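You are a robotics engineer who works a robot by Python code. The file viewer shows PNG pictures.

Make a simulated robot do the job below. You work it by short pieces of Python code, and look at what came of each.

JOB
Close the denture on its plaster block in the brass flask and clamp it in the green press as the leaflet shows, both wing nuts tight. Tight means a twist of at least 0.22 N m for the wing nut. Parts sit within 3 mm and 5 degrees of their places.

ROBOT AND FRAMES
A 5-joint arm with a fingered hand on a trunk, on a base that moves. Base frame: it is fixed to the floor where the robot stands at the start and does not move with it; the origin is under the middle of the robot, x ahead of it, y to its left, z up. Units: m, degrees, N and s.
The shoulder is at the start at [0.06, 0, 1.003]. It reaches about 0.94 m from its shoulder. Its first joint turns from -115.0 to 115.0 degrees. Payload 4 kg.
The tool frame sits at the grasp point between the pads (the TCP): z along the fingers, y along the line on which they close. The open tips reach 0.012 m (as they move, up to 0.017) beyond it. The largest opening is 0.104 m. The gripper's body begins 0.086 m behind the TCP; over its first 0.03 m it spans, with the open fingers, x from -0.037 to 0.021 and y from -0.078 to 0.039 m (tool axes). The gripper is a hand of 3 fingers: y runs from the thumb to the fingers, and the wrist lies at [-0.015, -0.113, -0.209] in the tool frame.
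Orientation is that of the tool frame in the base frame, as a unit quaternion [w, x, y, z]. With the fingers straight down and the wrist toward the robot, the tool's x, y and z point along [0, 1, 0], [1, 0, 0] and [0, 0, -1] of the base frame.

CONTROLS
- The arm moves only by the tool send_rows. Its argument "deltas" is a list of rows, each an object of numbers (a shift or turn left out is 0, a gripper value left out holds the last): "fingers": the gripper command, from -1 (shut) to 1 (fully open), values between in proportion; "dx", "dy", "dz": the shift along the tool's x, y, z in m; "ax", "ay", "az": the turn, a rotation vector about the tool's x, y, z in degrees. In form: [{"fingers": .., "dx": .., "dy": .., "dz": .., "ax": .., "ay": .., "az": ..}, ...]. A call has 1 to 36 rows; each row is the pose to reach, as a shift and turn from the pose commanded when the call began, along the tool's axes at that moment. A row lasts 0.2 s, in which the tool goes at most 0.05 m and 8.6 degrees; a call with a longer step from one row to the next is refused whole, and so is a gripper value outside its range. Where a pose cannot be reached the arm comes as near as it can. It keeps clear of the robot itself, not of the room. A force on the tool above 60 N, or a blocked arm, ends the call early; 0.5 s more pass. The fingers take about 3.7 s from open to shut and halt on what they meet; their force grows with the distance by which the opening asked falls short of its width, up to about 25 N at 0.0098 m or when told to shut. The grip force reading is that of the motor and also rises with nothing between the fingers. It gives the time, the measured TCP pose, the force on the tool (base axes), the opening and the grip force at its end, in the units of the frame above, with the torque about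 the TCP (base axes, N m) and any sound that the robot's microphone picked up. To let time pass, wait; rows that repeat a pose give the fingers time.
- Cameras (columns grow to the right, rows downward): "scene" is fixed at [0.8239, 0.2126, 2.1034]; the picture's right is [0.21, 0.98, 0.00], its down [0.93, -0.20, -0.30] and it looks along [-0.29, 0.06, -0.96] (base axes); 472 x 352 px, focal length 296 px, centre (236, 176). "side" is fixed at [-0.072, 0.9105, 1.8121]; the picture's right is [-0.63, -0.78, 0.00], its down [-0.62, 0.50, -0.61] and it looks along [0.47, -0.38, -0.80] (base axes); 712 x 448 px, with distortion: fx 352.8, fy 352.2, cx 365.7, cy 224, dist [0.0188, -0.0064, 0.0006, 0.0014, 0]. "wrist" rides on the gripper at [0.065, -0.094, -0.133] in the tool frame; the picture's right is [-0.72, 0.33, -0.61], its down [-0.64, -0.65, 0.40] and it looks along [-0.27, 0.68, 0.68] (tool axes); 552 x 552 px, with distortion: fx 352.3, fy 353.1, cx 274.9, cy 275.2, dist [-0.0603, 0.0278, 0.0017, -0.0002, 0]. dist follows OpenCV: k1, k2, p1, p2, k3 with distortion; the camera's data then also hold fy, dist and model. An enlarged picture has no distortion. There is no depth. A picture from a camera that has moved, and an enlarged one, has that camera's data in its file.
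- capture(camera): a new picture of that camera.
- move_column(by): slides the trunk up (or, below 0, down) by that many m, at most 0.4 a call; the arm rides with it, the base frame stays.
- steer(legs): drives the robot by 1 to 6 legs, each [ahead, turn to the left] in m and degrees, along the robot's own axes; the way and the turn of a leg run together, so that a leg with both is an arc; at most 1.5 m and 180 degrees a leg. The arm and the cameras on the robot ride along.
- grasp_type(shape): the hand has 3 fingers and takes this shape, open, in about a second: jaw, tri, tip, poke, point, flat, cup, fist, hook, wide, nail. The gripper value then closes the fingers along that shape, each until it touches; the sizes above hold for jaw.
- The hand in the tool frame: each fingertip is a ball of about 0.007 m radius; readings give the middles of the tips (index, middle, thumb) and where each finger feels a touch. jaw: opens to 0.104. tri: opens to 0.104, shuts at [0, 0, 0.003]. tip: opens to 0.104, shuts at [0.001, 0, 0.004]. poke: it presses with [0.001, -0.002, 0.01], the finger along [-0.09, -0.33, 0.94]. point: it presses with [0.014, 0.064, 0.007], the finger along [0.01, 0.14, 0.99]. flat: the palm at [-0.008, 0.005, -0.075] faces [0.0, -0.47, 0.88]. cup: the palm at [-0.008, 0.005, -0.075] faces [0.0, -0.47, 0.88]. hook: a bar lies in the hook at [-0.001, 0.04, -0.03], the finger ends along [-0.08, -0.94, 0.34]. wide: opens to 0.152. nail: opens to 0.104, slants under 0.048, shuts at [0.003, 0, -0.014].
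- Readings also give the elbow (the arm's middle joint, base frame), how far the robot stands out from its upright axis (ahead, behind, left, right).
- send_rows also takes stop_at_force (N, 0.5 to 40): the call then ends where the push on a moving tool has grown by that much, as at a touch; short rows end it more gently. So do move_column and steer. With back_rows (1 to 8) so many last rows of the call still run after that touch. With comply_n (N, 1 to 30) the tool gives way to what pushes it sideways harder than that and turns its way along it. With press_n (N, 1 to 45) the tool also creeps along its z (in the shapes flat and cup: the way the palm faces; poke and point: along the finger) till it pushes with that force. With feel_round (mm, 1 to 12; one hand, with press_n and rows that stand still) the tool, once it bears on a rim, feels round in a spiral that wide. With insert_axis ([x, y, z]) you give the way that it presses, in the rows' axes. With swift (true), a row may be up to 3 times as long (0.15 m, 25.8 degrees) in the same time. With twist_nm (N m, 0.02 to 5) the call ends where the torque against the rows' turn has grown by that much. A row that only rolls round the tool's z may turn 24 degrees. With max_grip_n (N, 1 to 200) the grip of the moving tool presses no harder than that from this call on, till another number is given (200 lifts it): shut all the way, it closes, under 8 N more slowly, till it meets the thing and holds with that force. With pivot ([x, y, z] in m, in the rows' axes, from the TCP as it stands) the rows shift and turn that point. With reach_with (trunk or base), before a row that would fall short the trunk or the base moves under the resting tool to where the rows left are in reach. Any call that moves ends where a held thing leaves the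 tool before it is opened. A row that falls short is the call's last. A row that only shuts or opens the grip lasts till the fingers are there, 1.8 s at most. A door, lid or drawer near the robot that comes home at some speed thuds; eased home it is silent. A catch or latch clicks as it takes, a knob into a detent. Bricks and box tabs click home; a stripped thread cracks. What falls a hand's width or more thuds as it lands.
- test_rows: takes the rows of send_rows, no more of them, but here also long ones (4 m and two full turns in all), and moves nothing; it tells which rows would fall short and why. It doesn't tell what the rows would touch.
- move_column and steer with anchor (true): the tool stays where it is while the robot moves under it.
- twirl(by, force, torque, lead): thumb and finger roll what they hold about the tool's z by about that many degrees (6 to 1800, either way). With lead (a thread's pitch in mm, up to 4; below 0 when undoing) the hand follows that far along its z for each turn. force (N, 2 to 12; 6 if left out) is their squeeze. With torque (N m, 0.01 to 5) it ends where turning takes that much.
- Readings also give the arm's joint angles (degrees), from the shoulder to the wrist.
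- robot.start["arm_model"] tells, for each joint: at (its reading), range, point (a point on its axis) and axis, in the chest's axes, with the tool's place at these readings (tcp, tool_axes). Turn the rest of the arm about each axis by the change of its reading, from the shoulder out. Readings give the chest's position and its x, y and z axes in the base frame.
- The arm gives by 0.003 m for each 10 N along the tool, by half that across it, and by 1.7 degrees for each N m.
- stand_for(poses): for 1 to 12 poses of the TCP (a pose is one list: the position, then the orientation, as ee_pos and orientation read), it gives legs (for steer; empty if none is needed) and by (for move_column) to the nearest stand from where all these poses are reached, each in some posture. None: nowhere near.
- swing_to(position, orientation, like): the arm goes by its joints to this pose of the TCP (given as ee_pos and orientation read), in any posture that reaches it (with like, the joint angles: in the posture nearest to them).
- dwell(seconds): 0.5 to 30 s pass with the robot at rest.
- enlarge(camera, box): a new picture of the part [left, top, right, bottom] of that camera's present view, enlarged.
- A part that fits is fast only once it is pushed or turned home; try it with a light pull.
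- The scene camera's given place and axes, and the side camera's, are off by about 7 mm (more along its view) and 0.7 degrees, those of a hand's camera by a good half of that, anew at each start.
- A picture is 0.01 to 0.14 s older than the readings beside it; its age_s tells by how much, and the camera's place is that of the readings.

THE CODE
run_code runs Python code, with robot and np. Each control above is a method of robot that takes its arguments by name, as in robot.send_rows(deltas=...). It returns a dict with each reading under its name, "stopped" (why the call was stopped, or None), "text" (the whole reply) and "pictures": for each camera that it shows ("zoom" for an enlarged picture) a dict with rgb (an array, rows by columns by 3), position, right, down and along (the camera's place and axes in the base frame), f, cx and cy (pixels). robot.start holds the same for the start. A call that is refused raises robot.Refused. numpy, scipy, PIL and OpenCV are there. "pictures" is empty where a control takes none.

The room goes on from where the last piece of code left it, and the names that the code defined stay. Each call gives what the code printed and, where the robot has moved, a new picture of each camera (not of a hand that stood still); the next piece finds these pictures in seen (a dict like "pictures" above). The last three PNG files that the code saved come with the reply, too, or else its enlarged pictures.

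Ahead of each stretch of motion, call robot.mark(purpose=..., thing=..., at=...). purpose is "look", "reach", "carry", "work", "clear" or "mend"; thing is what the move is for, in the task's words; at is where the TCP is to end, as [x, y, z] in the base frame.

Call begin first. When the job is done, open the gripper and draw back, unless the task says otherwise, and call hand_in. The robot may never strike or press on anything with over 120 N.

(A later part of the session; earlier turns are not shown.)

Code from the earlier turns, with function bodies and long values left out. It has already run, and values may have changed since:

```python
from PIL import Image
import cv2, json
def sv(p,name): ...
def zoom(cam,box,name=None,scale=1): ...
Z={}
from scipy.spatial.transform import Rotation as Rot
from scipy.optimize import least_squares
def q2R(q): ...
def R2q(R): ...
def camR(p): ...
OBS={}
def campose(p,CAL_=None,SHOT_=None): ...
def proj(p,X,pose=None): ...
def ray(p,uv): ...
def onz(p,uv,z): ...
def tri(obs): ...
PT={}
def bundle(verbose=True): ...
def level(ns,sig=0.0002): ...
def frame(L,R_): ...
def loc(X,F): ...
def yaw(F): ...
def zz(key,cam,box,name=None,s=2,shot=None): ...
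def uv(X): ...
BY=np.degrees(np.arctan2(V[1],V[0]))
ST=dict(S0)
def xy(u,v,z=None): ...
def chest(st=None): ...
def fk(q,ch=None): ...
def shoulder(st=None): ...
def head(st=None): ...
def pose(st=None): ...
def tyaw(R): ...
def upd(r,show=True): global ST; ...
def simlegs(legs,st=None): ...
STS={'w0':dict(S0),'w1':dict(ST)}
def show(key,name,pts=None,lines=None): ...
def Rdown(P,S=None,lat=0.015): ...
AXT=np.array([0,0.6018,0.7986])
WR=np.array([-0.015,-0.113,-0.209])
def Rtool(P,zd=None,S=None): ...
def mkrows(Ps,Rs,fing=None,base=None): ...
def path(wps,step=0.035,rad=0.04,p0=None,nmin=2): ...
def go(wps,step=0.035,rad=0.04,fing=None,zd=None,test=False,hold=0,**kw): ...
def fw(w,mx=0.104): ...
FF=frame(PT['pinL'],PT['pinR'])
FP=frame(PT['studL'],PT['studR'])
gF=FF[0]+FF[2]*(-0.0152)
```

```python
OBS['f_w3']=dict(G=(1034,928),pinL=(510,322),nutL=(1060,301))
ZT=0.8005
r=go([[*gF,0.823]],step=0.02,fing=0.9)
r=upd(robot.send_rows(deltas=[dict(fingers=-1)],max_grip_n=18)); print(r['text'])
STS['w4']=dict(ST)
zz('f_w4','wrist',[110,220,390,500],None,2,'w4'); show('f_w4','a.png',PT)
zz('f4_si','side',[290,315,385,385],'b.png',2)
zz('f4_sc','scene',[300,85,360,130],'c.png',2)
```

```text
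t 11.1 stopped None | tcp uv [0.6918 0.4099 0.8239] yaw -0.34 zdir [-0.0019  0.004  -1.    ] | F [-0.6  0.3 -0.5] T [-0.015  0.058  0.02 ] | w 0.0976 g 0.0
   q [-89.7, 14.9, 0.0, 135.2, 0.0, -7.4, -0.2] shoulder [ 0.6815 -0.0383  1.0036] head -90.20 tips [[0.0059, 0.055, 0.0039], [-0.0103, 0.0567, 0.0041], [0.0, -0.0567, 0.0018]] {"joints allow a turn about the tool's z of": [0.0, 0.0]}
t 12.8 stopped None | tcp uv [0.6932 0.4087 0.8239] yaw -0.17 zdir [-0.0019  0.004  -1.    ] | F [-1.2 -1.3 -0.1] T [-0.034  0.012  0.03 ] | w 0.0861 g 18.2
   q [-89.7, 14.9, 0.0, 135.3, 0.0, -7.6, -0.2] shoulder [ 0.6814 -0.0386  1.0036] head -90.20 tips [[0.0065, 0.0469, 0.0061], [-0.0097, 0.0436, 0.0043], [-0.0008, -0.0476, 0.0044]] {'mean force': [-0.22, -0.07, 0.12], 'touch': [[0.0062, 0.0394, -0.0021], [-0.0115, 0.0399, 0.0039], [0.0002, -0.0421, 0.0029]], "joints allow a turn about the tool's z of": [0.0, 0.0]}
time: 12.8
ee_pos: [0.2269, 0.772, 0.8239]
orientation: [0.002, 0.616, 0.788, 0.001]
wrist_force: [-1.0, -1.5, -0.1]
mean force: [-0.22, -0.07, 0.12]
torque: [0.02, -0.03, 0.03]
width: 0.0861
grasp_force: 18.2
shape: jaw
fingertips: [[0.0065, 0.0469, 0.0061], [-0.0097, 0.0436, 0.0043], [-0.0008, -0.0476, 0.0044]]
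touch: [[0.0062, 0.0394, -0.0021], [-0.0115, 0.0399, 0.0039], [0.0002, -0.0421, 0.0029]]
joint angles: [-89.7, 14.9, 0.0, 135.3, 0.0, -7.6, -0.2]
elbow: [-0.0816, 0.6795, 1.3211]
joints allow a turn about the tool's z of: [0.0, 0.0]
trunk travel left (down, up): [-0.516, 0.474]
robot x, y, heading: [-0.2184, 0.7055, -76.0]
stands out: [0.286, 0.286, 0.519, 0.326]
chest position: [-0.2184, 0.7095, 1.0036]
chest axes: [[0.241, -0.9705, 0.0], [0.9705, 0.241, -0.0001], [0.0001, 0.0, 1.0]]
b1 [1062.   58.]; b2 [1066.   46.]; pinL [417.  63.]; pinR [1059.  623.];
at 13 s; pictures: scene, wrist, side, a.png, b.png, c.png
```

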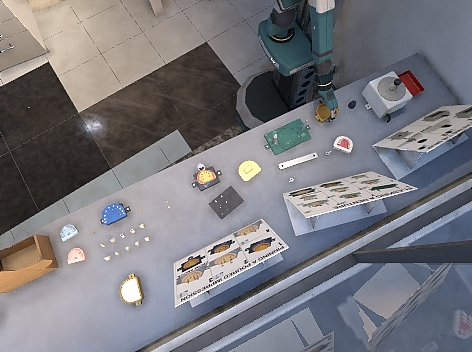

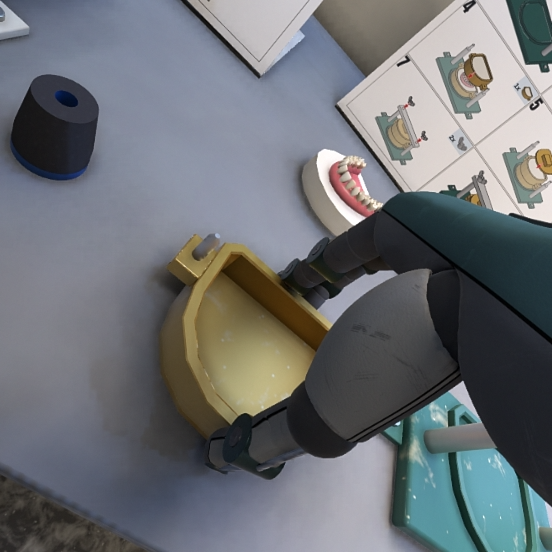

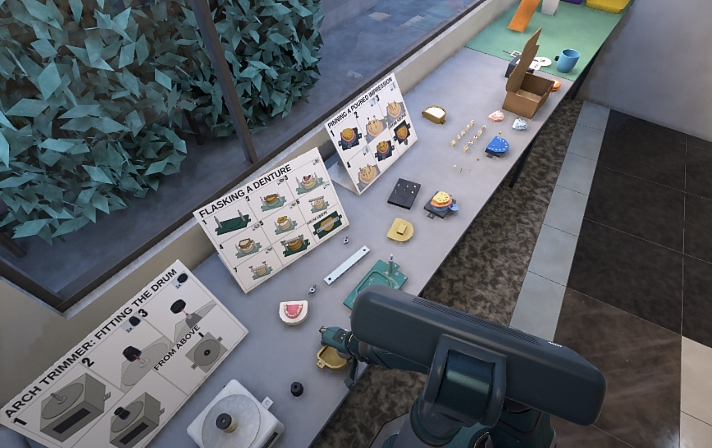

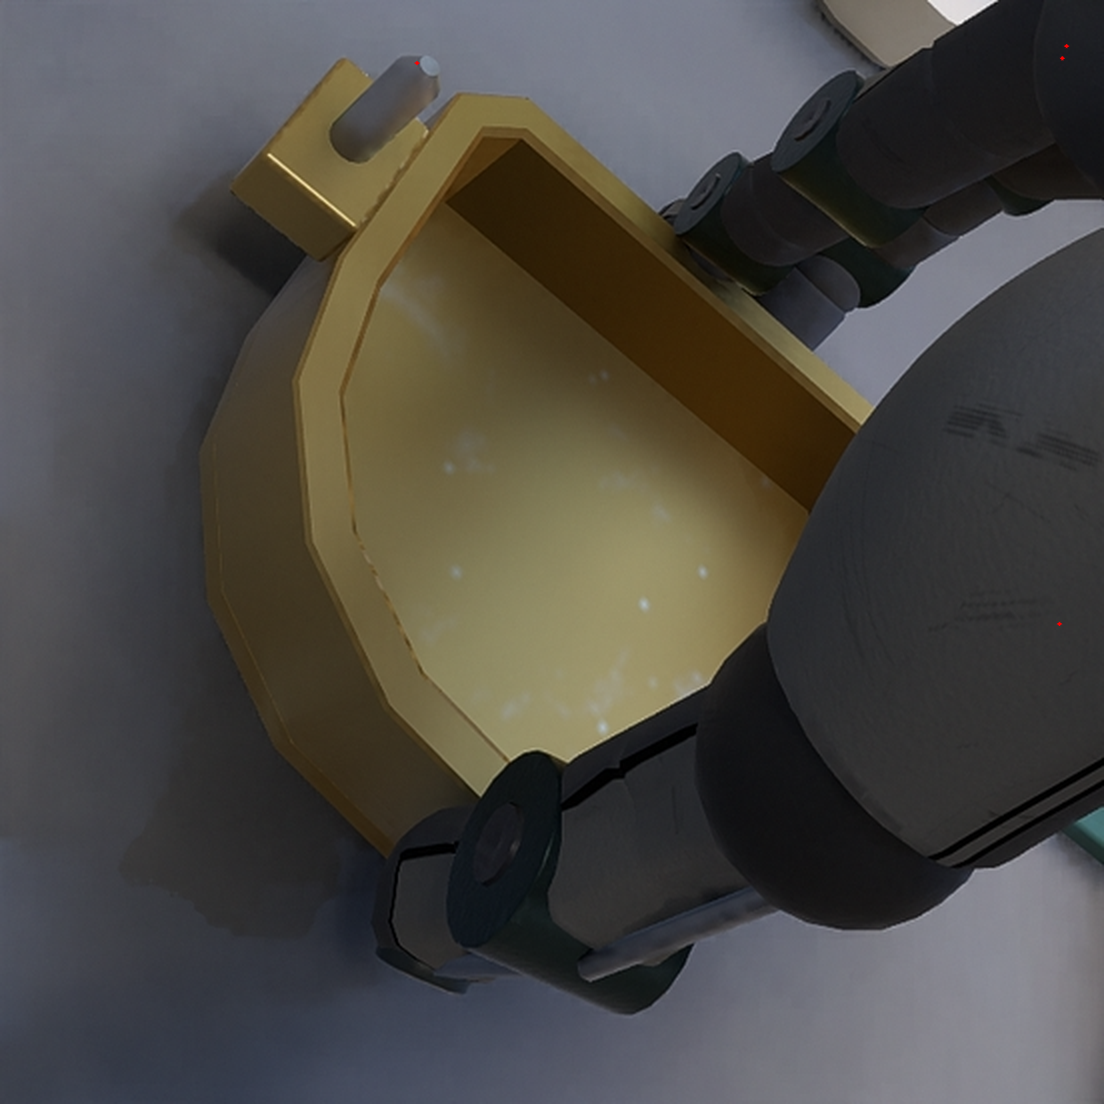

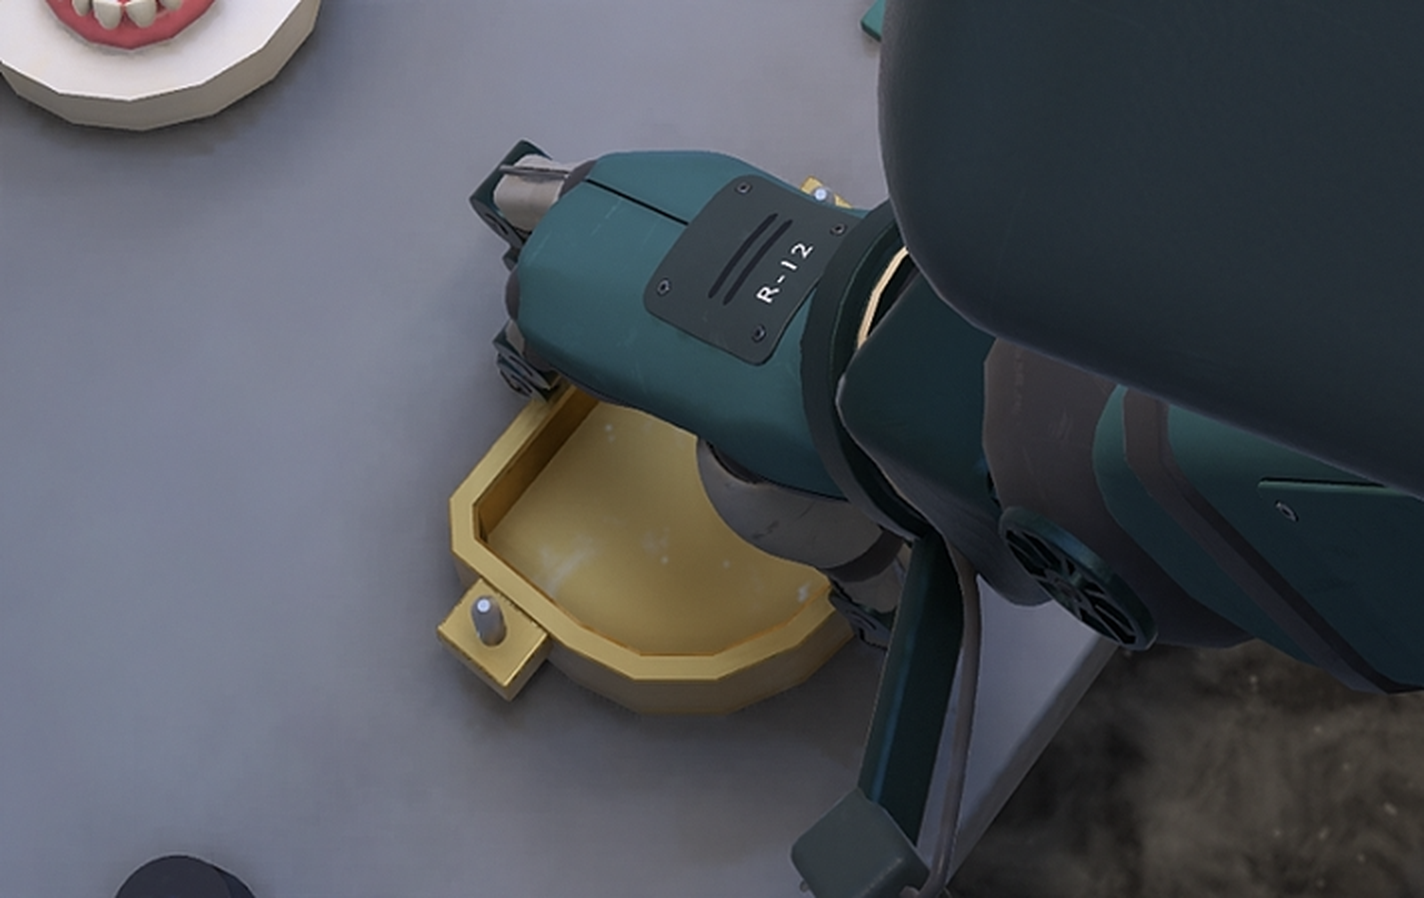

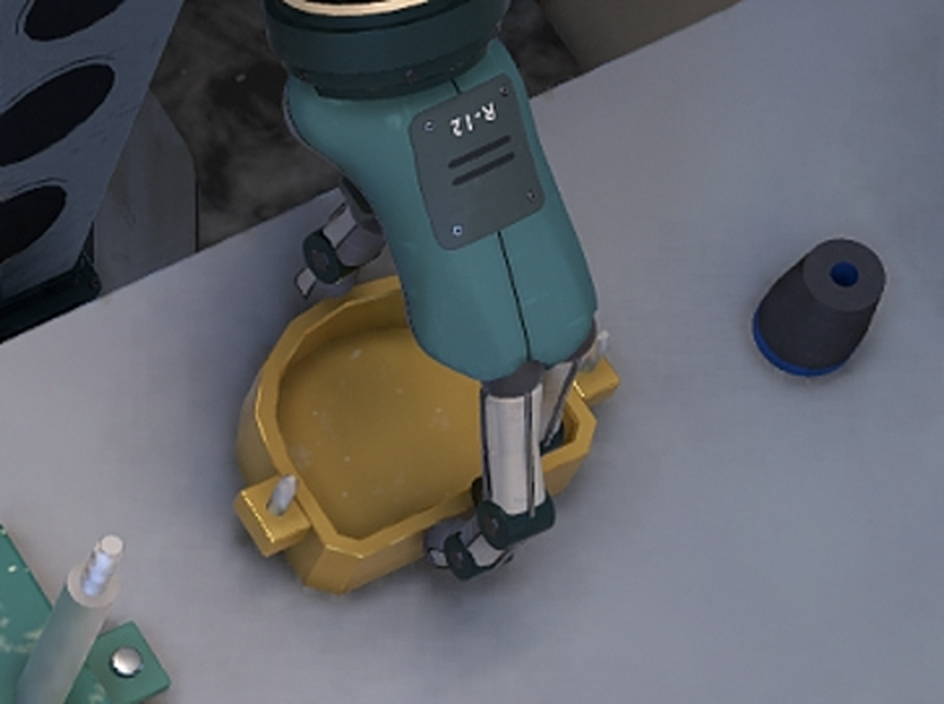

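```python
cP=FP[0]+FP[2]*(-0.0017)
robot.mark(purpose='carry',thing='lower half of the brass flask',at=[*cP,0.836])
p,R=pose()
r=go([xy(uv(p)[0],uv(p)[1]+0.003,0.87),xy(uv(p)[0],uv(cP)[1],0.965)],step=0.03)
print(r.get('touch'))
STS['w5']=dict(ST)
zz('f_w5','wrist',[110,220,390,500],'a.png',2,'w5')
zz('f5_si','side',[270,300,375,385],'b.png',2)
zz('f5_sc','scene',[310,85,370,130],'c.png',2)
```

```text
t 14.5 stopped stopped in row 7: the held thing left the tool; the commanded pose is now the measured one | tcp uv [0.6918 0.4394 0.962 ] yaw -0.34 zdir [-0.0016  0.0012 -1.    ] | F [ 0.  -0.2 -0.3] T [-0.01  -0.044 -0.01 ] | w 0.0505 g 0.1
   q [-89.7, 2.1, 0.0, 122.4, 0.0, 18.5, -0.2] shoulder [ 0.6815 -0.0386  1.0037] head -90.20 tips [[0.0063, 0.0451, 0.0058], [-0.0107, 0.0295, 0.0033], [0.0007, -0.0193, 0.0029]] {"joints allow a turn about the tool's z of": [0.0, 0.0], 'stopped in row 7': 'the held thing left the tool; the commanded pose is now the measured one'}
None
at 16 s; pictures: scene, wrist, side, a.png, b.png, c.png
```

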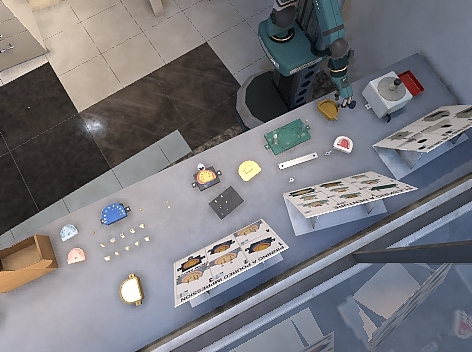

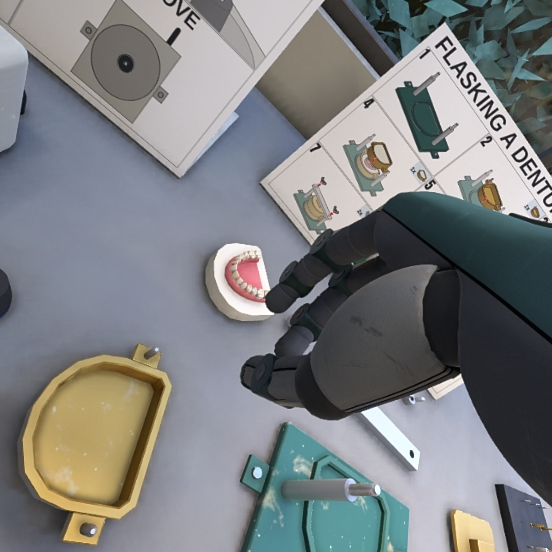

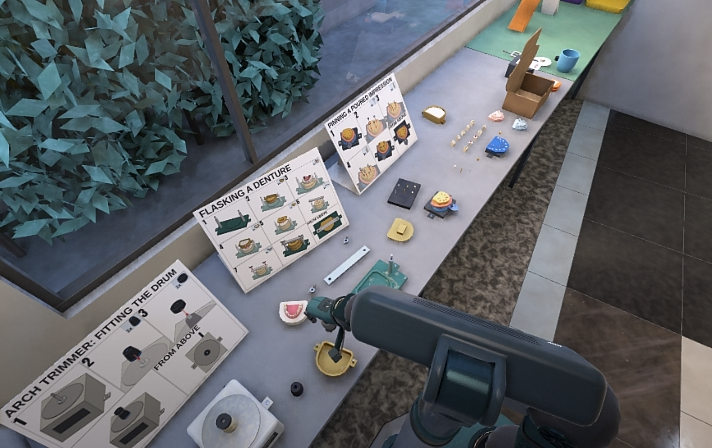

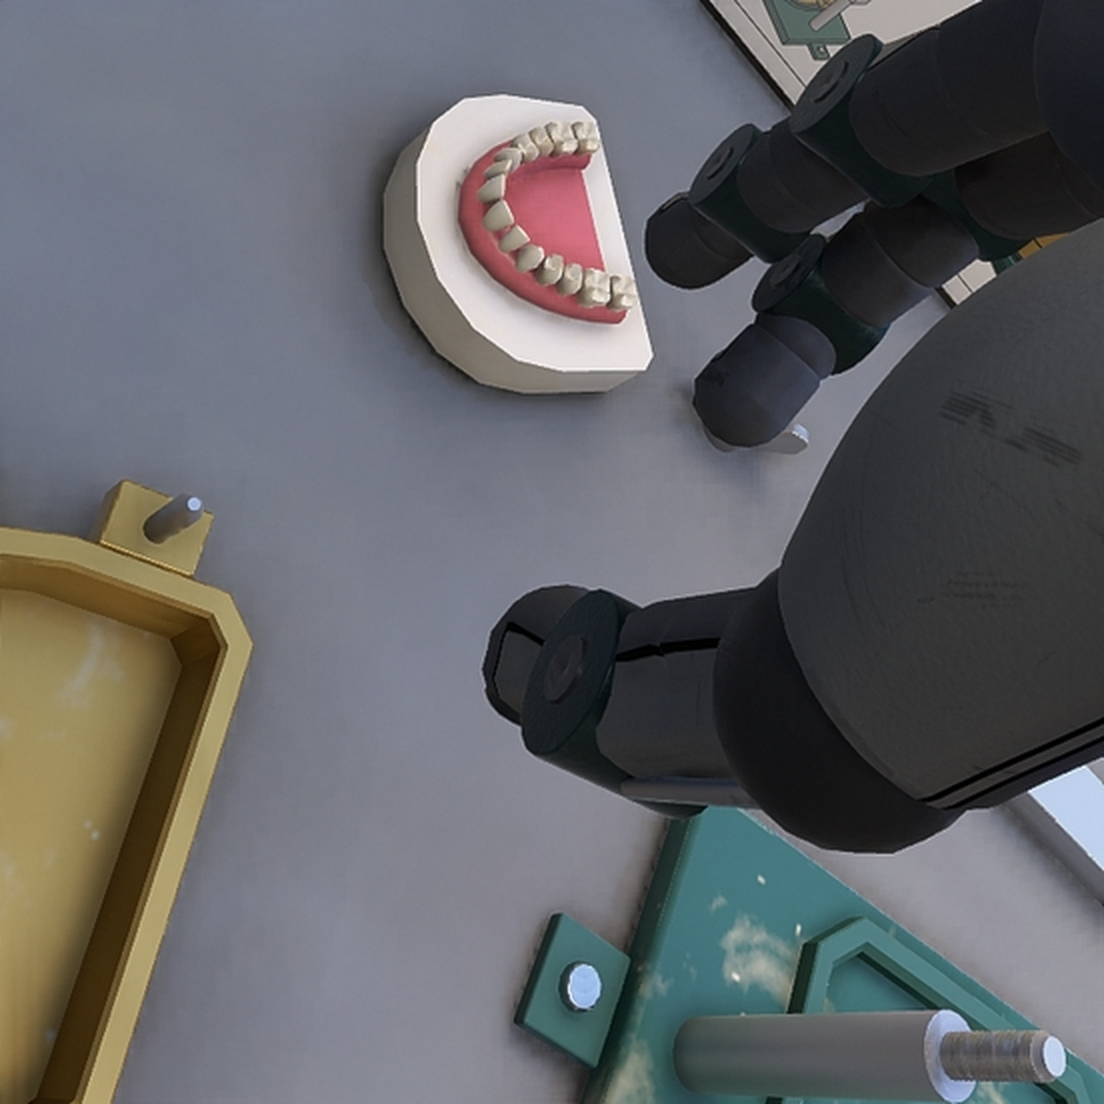

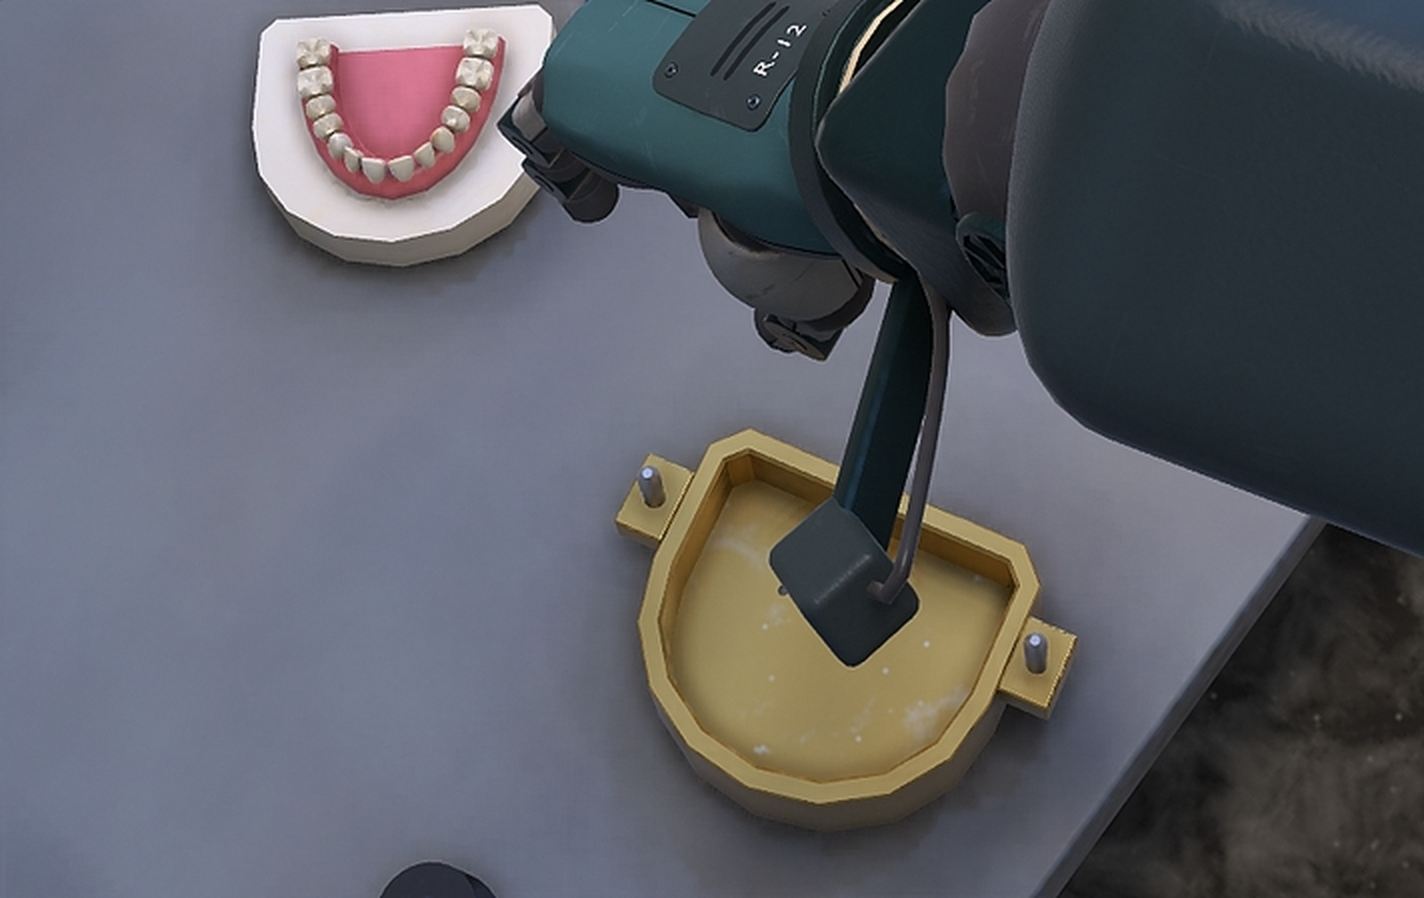

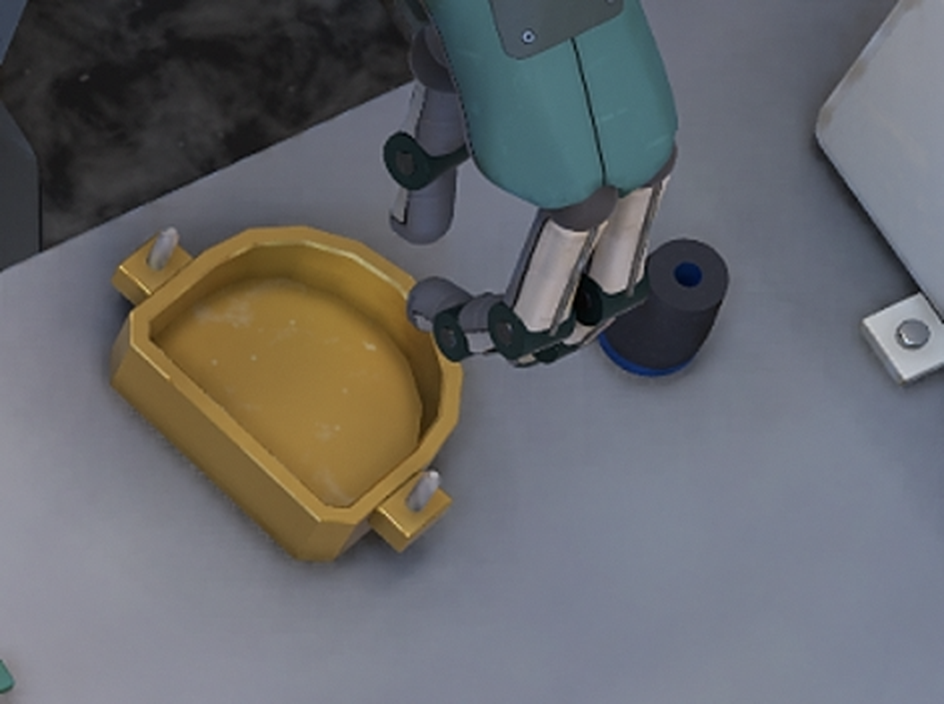

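```python
print(r['text'])
p,R=pose(STS['w1'])
for n in ['hubD','hubP']: print(n,R.T@(PT[n]-p))
zz('w_full5','wrist',[0,300,252,552],'a.png',2,'w5')
# thumb hub in open jaw: side view at w1 + wrist ray (same in every open-jaw picture)
def toolray(key,uvp,st):
    t,d=ray(Z[key],uvp); p,R=pose(st); return R.T@(t-p),R.T@d
def tri2(rays):
    A=np.zeros((3,3));b=np.zeros(3)
    for t,d in rays: M=np.eye(3)-np.outer(d,d);A+=M;b+=M@t
    return np.linalg.solve(A,b)
print('thumb hub open',tri2([toolray('c1_si',(1149,474),STS['w1']),toolray('f_w3',(672,797),STS['w3'])]))
print('thumb hub grip',tri2([toolray('f4_si',(860,620),STS['w4']),toolray('f_w4',(497,843),STS['w4'])]))
print('index hubP grip',tri2([toolray('f4_si',(512,368),STS['w4']),toolray('f_w4',(815,122),STS['w4'])]))
pL=onz(Z['f5_si'],(648.5,472.5),0.8441); pR=onz(Z['f5_si'],(1035,640.5),0.8441)
FF2=frame(pL,pR); print(uv(pL),uv(pR),np.linalg.norm(pL-pR),yaw(FF2)-BY, 'centre',uv(FF2[0]-0.012*FF2[2]),'was',uv(FF[0]-0.012*FF[2]))
```

```text
time: 14.5
ee_pos: [0.257, 0.7782, 0.962]
orientation: [0.001, 0.617, 0.787, 0.0]
wrist_force: [-0.2, 0.0, -0.3]
torque: [-0.04, -0.02, -0.01]
width: 0.0505
grasp_force: 0.1
shape: jaw
fingertips: [[0.0063, 0.0451, 0.0058], [-0.0107, 0.0295, 0.0033], [0.0007, -0.0193, 0.0029]]
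joint angles: [-89.7, 2.1, 0.0, 122.4, 0.0, 18.5, -0.2]
elbow: [-0.153, 0.6627, 1.3425]
joints allow a turn about the tool's z of: [0.0, 0.0]
trunk travel left (down, up): [-0.516, 0.474]
robot x, y, heading: [-0.2184, 0.7055, -76.0]
stands out: [0.286, 0.286, 0.542, 0.326]
chest position: [-0.2184, 0.7096, 1.0037]
chest axes: [[0.241, -0.9705, 0.0], [0.9705, 0.241, 0.0], [0.0, 0.0, 1.0]]
stopped in row 7: the held thing left the tool; the commanded pose is now the measured one
hubD [ 0.0121  0.0532 -0.0122]
hubP [ 0.0151  0.0442 -0.0377]
thumb hub open [ 0.0107 -0.0533 -0.022 ]
thumb hub grip [ 0.01   -0.0497 -0.0215]
index hubP grip [ 0.0154  0.0383 -0.0342]
[0.7186 0.462  0.8441] [0.6915 0.3556 0.8441] 0.1098327145808744 -75.72631671709543 centre [0.7167 0.4058] was [0.693 0.411]
at 16 s; pictures: a.png
```

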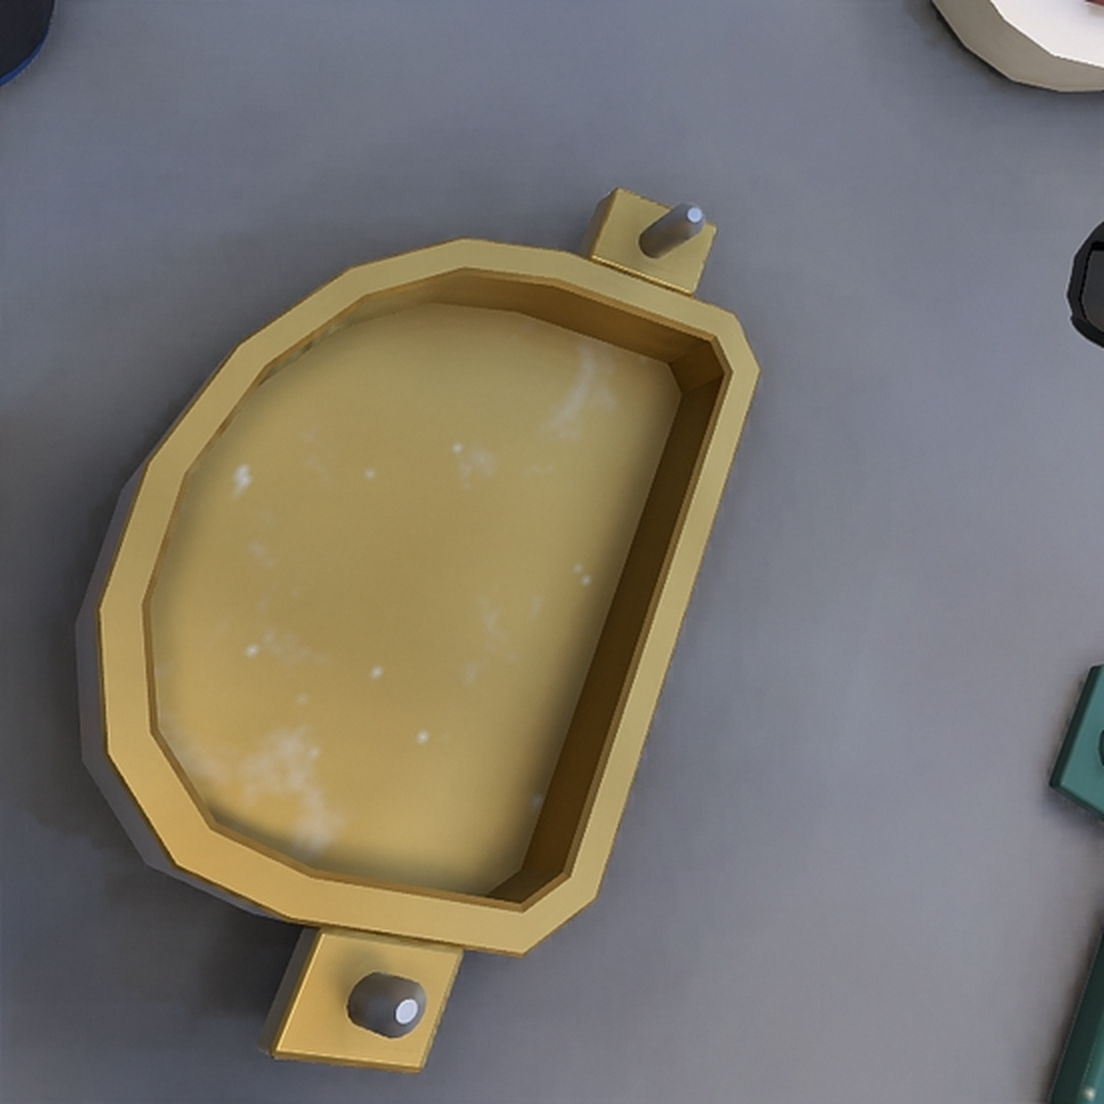

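```python
def W(F,u,v,z): 
    q=F[0]+F[1]*u/1000+F[2]*v/1000; return np.array([q[0],q[1],z])
def shoulder_u(P,az,vs=None):
    vs=uv(shoulder())[1] if vs is None else vs; a=np.radians(az); u,v=uv(P)[:2]
    return u-(v-vs)*np.tan(a)-0.015/np.cos(a)
g2=W(FF2,4,-9.5,0.82); az=yaw(FF2)-BY+54
us=shoulder_u(g2,az); print(uv(g2),az,us)
robot.mark(purpose='mend',thing='lower half of the brass flask',at=g2.tolist())
r=upd(robot.grasp_type(shape='wide'))
r=upd(robot.steer(legs=[[-(us-uv(shoulder())[0]),0]],anchor=True)); print(r['text'])
```

```text
[0.7152 0.4103 0.82  ] -21.72631671709543 0.8779613835614667
t 17.1 stopped None | tcp uv [0.6919 0.4396 0.9618] yaw -0.34 zdir [-0.0016  0.0012 -1.    ] | F [ 0.3 -0.4 -0.7] T [-0.005  0.019  0.   ] | w 0.1448 g 0.1
   q [-89.7, 2.1, 0.0, 122.4, 0.0, 18.5, -0.2] shoulder [ 0.6814 -0.0385  1.0036] head -90.20 tips [[0.0065, 0.0801, -0.0119], [-0.0111, 0.0809, -0.0111], [-0.0011, -0.0788, -0.0103]] {}
t 18.5 stopped None | tcp uv [0.6921 0.4395 0.9617] yaw -0.59 zdir [-0.006   0.0021 -1.    ] | F [ 0.6  0.4 -0.2] T [-0.007  0.029 -0.01 ] | w 0.1519 g 0.0
   q [-89.0, 2.1, 0.0, 122.4, 0.0, 18.5, -0.9] shoulder [ 0.6879 -0.038   1.0031] head -90.20 tips [[0.0062, 0.0813, -0.0147], [-0.0106, 0.0829, -0.0138], [-0.0003, -0.0834, -0.0148]] {'cut short': 'leg 1'}
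time: 18.5
ee_pos: [0.2571, 0.7785, 0.9617]
orientation: [0.003, 0.619, 0.786, -0.001]
wrist_force: [0.2, 0.7, -0.2]
torque: [0.03, 0.0, -0.01]
width: 0.1519
grasp_force: 0.0
shape: wide
fingertips: [[0.0062, 0.0813, -0.0147], [-0.0106, 0.0829, -0.0138], [-0.0003, -0.0834, -0.0148]]
joint angles: [-89.0, 2.1, 0.0, 122.4, 0.0, 18.5, -0.9]
elbow: [-0.1544, 0.6667, 1.3403]
trunk travel left (down, up): [-0.516, 0.474]
robot x, y, heading: [-0.2205, 0.7152, -75.9]
stands out: [0.286, 0.286, 0.574, 0.326]
chest position: [-0.2194, 0.716, 1.0031]
chest axes: [[0.241, -0.9705, 0.0], [0.9705, 0.241, -0.0002], [0.0002, 0.0001, 1.0]]
cut short: leg 1
at 18 s; pictures: scene, wrist, side
```

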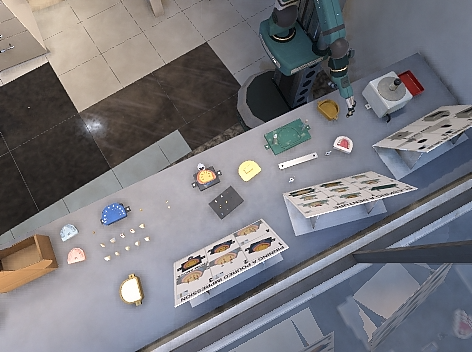

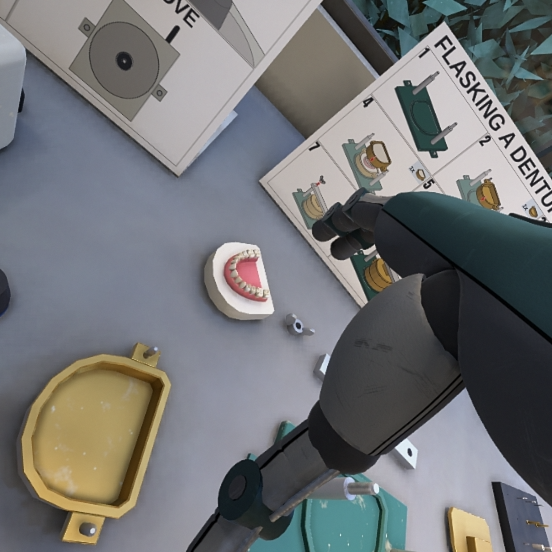

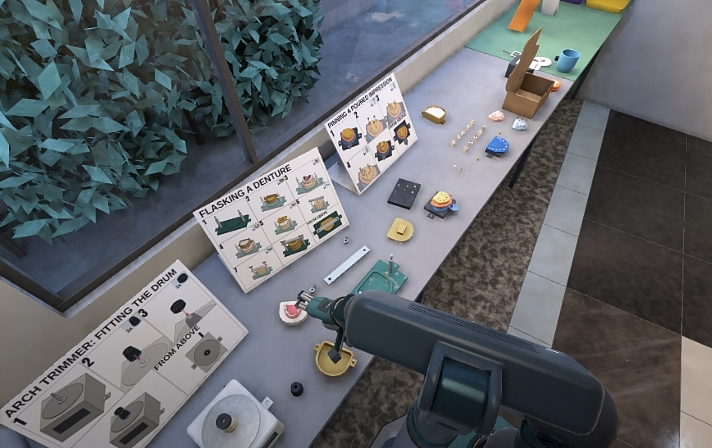

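```python
r=upd(robot.steer(legs=[[-(us-uv(shoulder())[0]),0]]))
r=go([[*g2[:2],0.95],[*g2[:2],0.85]],rad=0.06,fing=fw(0.122,0.152))
STS['w6']=dict(ST)
OUT=[(40.1,25.6),(47.6,18.0),(47.6,-12.5),(44.0,-30.0),(33.7,-43.7),(18.2,-52.7),(0,-55.9)]
OUT=OUT+[(-a,b) for a,b in OUT[-2::-1]]; OUT=np.array(OUT+OUT[:1])
def outl(F,z,O=OUT): return np.array([W(F,a,b,z) for a,b in O])
zz('f_w6','wrist',[70,200,410,540],None,2,'w6'); show('f_w6','a.png',None,[outl(FF2,0.8263)])
zz('f6_sc','scene',[300,80,370,132],'b.png',2)
```

```text
t 20.1 stopped None | tcp uv [0.881  0.4399 0.9617] yaw -0.66 zdir [-0.006   0.0021 -1.    ] | F [-0.7 -1.  -0.2] T [-0.015  0.017  0.03 ] | w 0.1519 g 0.1
   q [-88.9, 2.1, 0.0, 122.4, 0.0, 18.5, -0.9] shoulder [ 0.879  -0.0375  1.0026] head -90.33 tips [[0.0062, 0.0813, -0.0147], [-0.0106, 0.0829, -0.0138], [-0.0003, -0.0834, -0.0148]] {}
t 22.5 stopped None | tcp uv [0.7164 0.4098 0.8507] yaw -21.69 zdir [-0.0027 -0.0009 -1.    ] | F [ 0.8 -0.1 -0.4] T [-0.032  0.002  0.03 ] | w 0.123 g 0.1
   q [-68.5, 14.4, 0.0, 128.9, 0.0, -0.3, -0.1] shoulder [ 0.8794 -0.0375  1.0026] head -90.33 tips [[0.0053, 0.0677, -0.0025], [-0.0112, 0.0686, -0.0013], [0.0002, -0.0694, -0.0029]] {"joints allow a turn about the tool's z of": [0.0, 0.0]}
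at 22 s; pictures: scene, wrist, side, a.png, b.png
```

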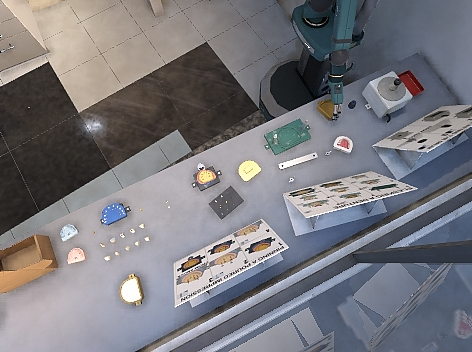

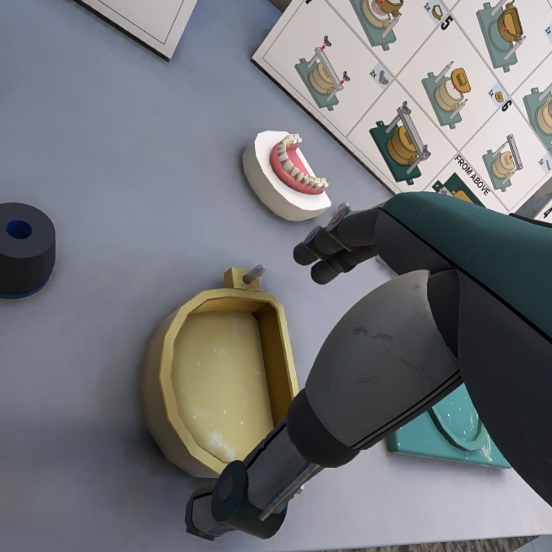

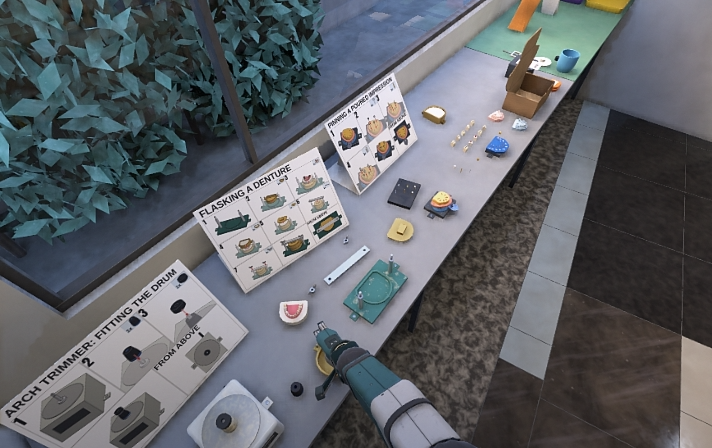

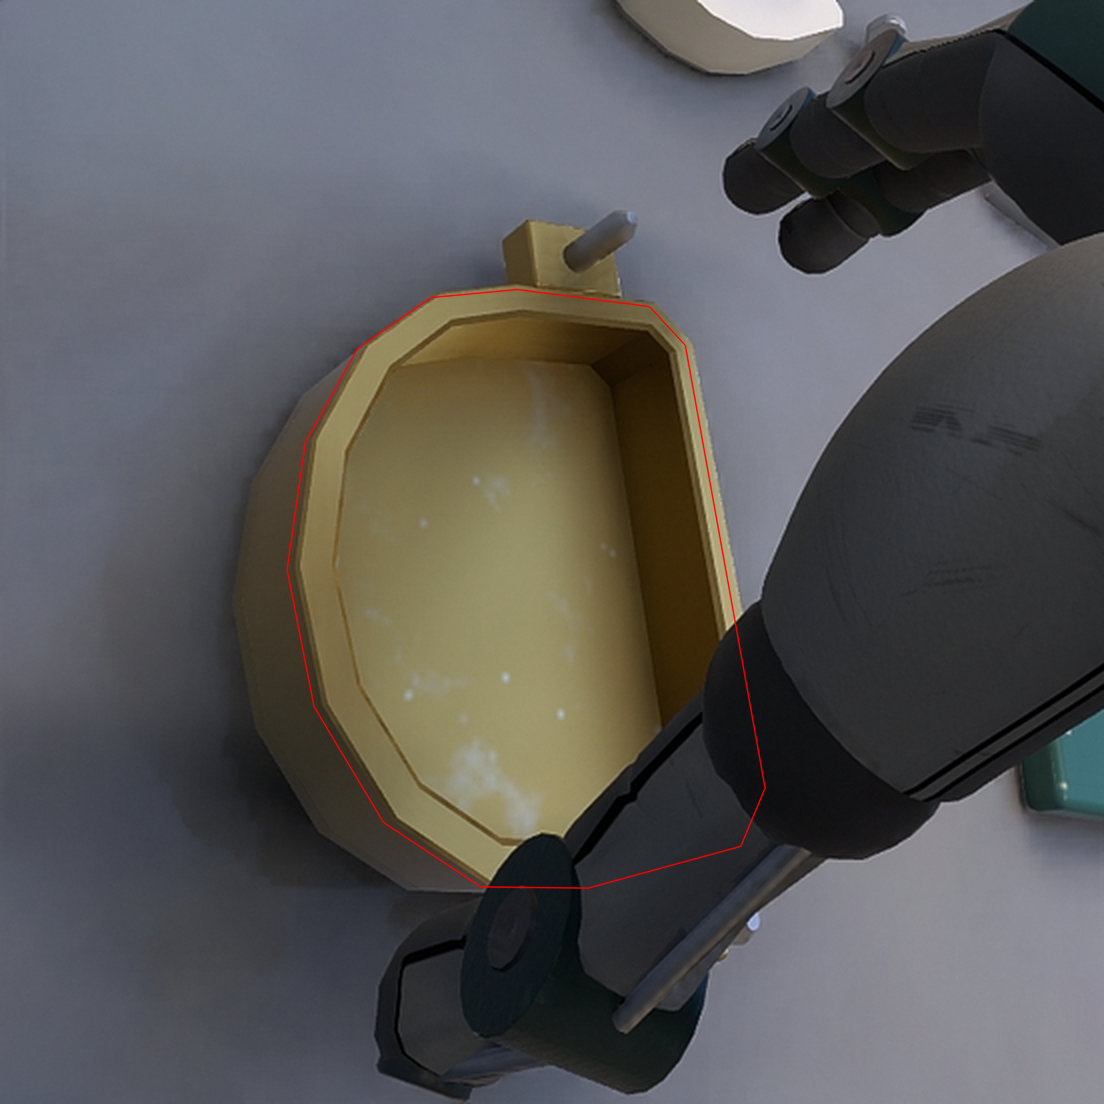

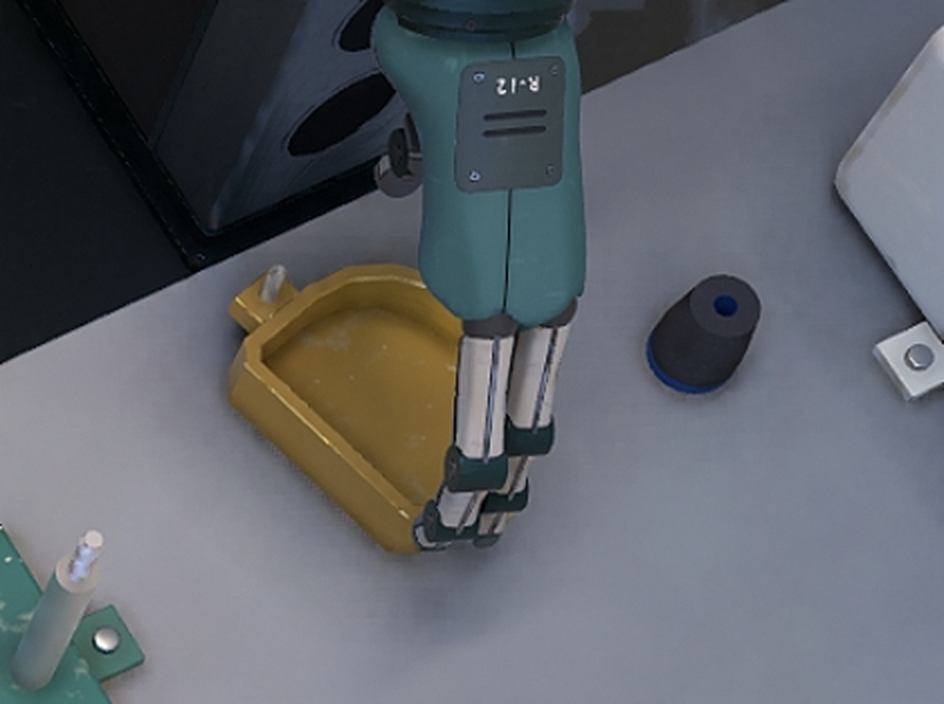

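```python
r=go([[*g2[:2],0.8205]],step=0.015,fing=fw(0.118,0.152))
r=upd(robot.send_rows(deltas=[dict(fingers=-1)],max_grip_n=12))
STS['w7']=dict(ST)
zz('f_w7','wrist',[100,200,410,510],None,2,'w7'); show('f_w7','a.png',None,[outl(FF2,0.8263)])
zz('f7_sc','scene',[300,85,360,130],None,3); show('f7_sc','b.png',None,[outl(FF2,0.8263)])
```

```text
t 23.7 stopped None | tcp uv [0.7144 0.4108 0.8199] yaw -21.85 zdir [-0.0027 -0.0009 -1.    ] | F [0.2 0.1 0. ] T [-0.034 -0.029 -0.01 ] | w 0.1187 g 0.0
   q [-68.4, 18.8, 0.0, 129.4, 0.0, -5.2, -0.2] shoulder [ 0.8793 -0.0374  1.0026] head -90.33 tips [[0.0064, 0.0658, -0.0009], [-0.0107, 0.0661, -0.0001], [0.0, -0.067, -0.0023]] {"joints allow a turn about the tool's z of": [0.0, 0.0]}
t 25.4 stopped None | tcp uv [0.715  0.4117 0.8217] yaw -21.85 zdir [-0.0045  0.     -1.    ] | F [-0.7  0.4  2.1] T [-0.097 -0.024 -0.03 ] | w 0.0994 g 12.7
   q [-68.4, 18.7, 0.0, 129.4, 0.0, -5.3, -0.2] shoulder [ 0.8794 -0.0375  1.0027] head -90.33 tips [[0.0068, 0.0562, 0.0045], [-0.0125, 0.0518, 0.0044], [0.0, -0.0589, 0.0026]] {'mean force': [0.04, 0.02, 0.65], 'touch': [[0.0047, 0.0482, -0.0036], [-0.0082, 0.049, 0.004], [0.0004, -0.0527, -0.0047]], "joints allow a turn about the tool's z of": [0.0, 0.0]}
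at 25 s; pictures: scene, wrist, side, a.png, b.png
```

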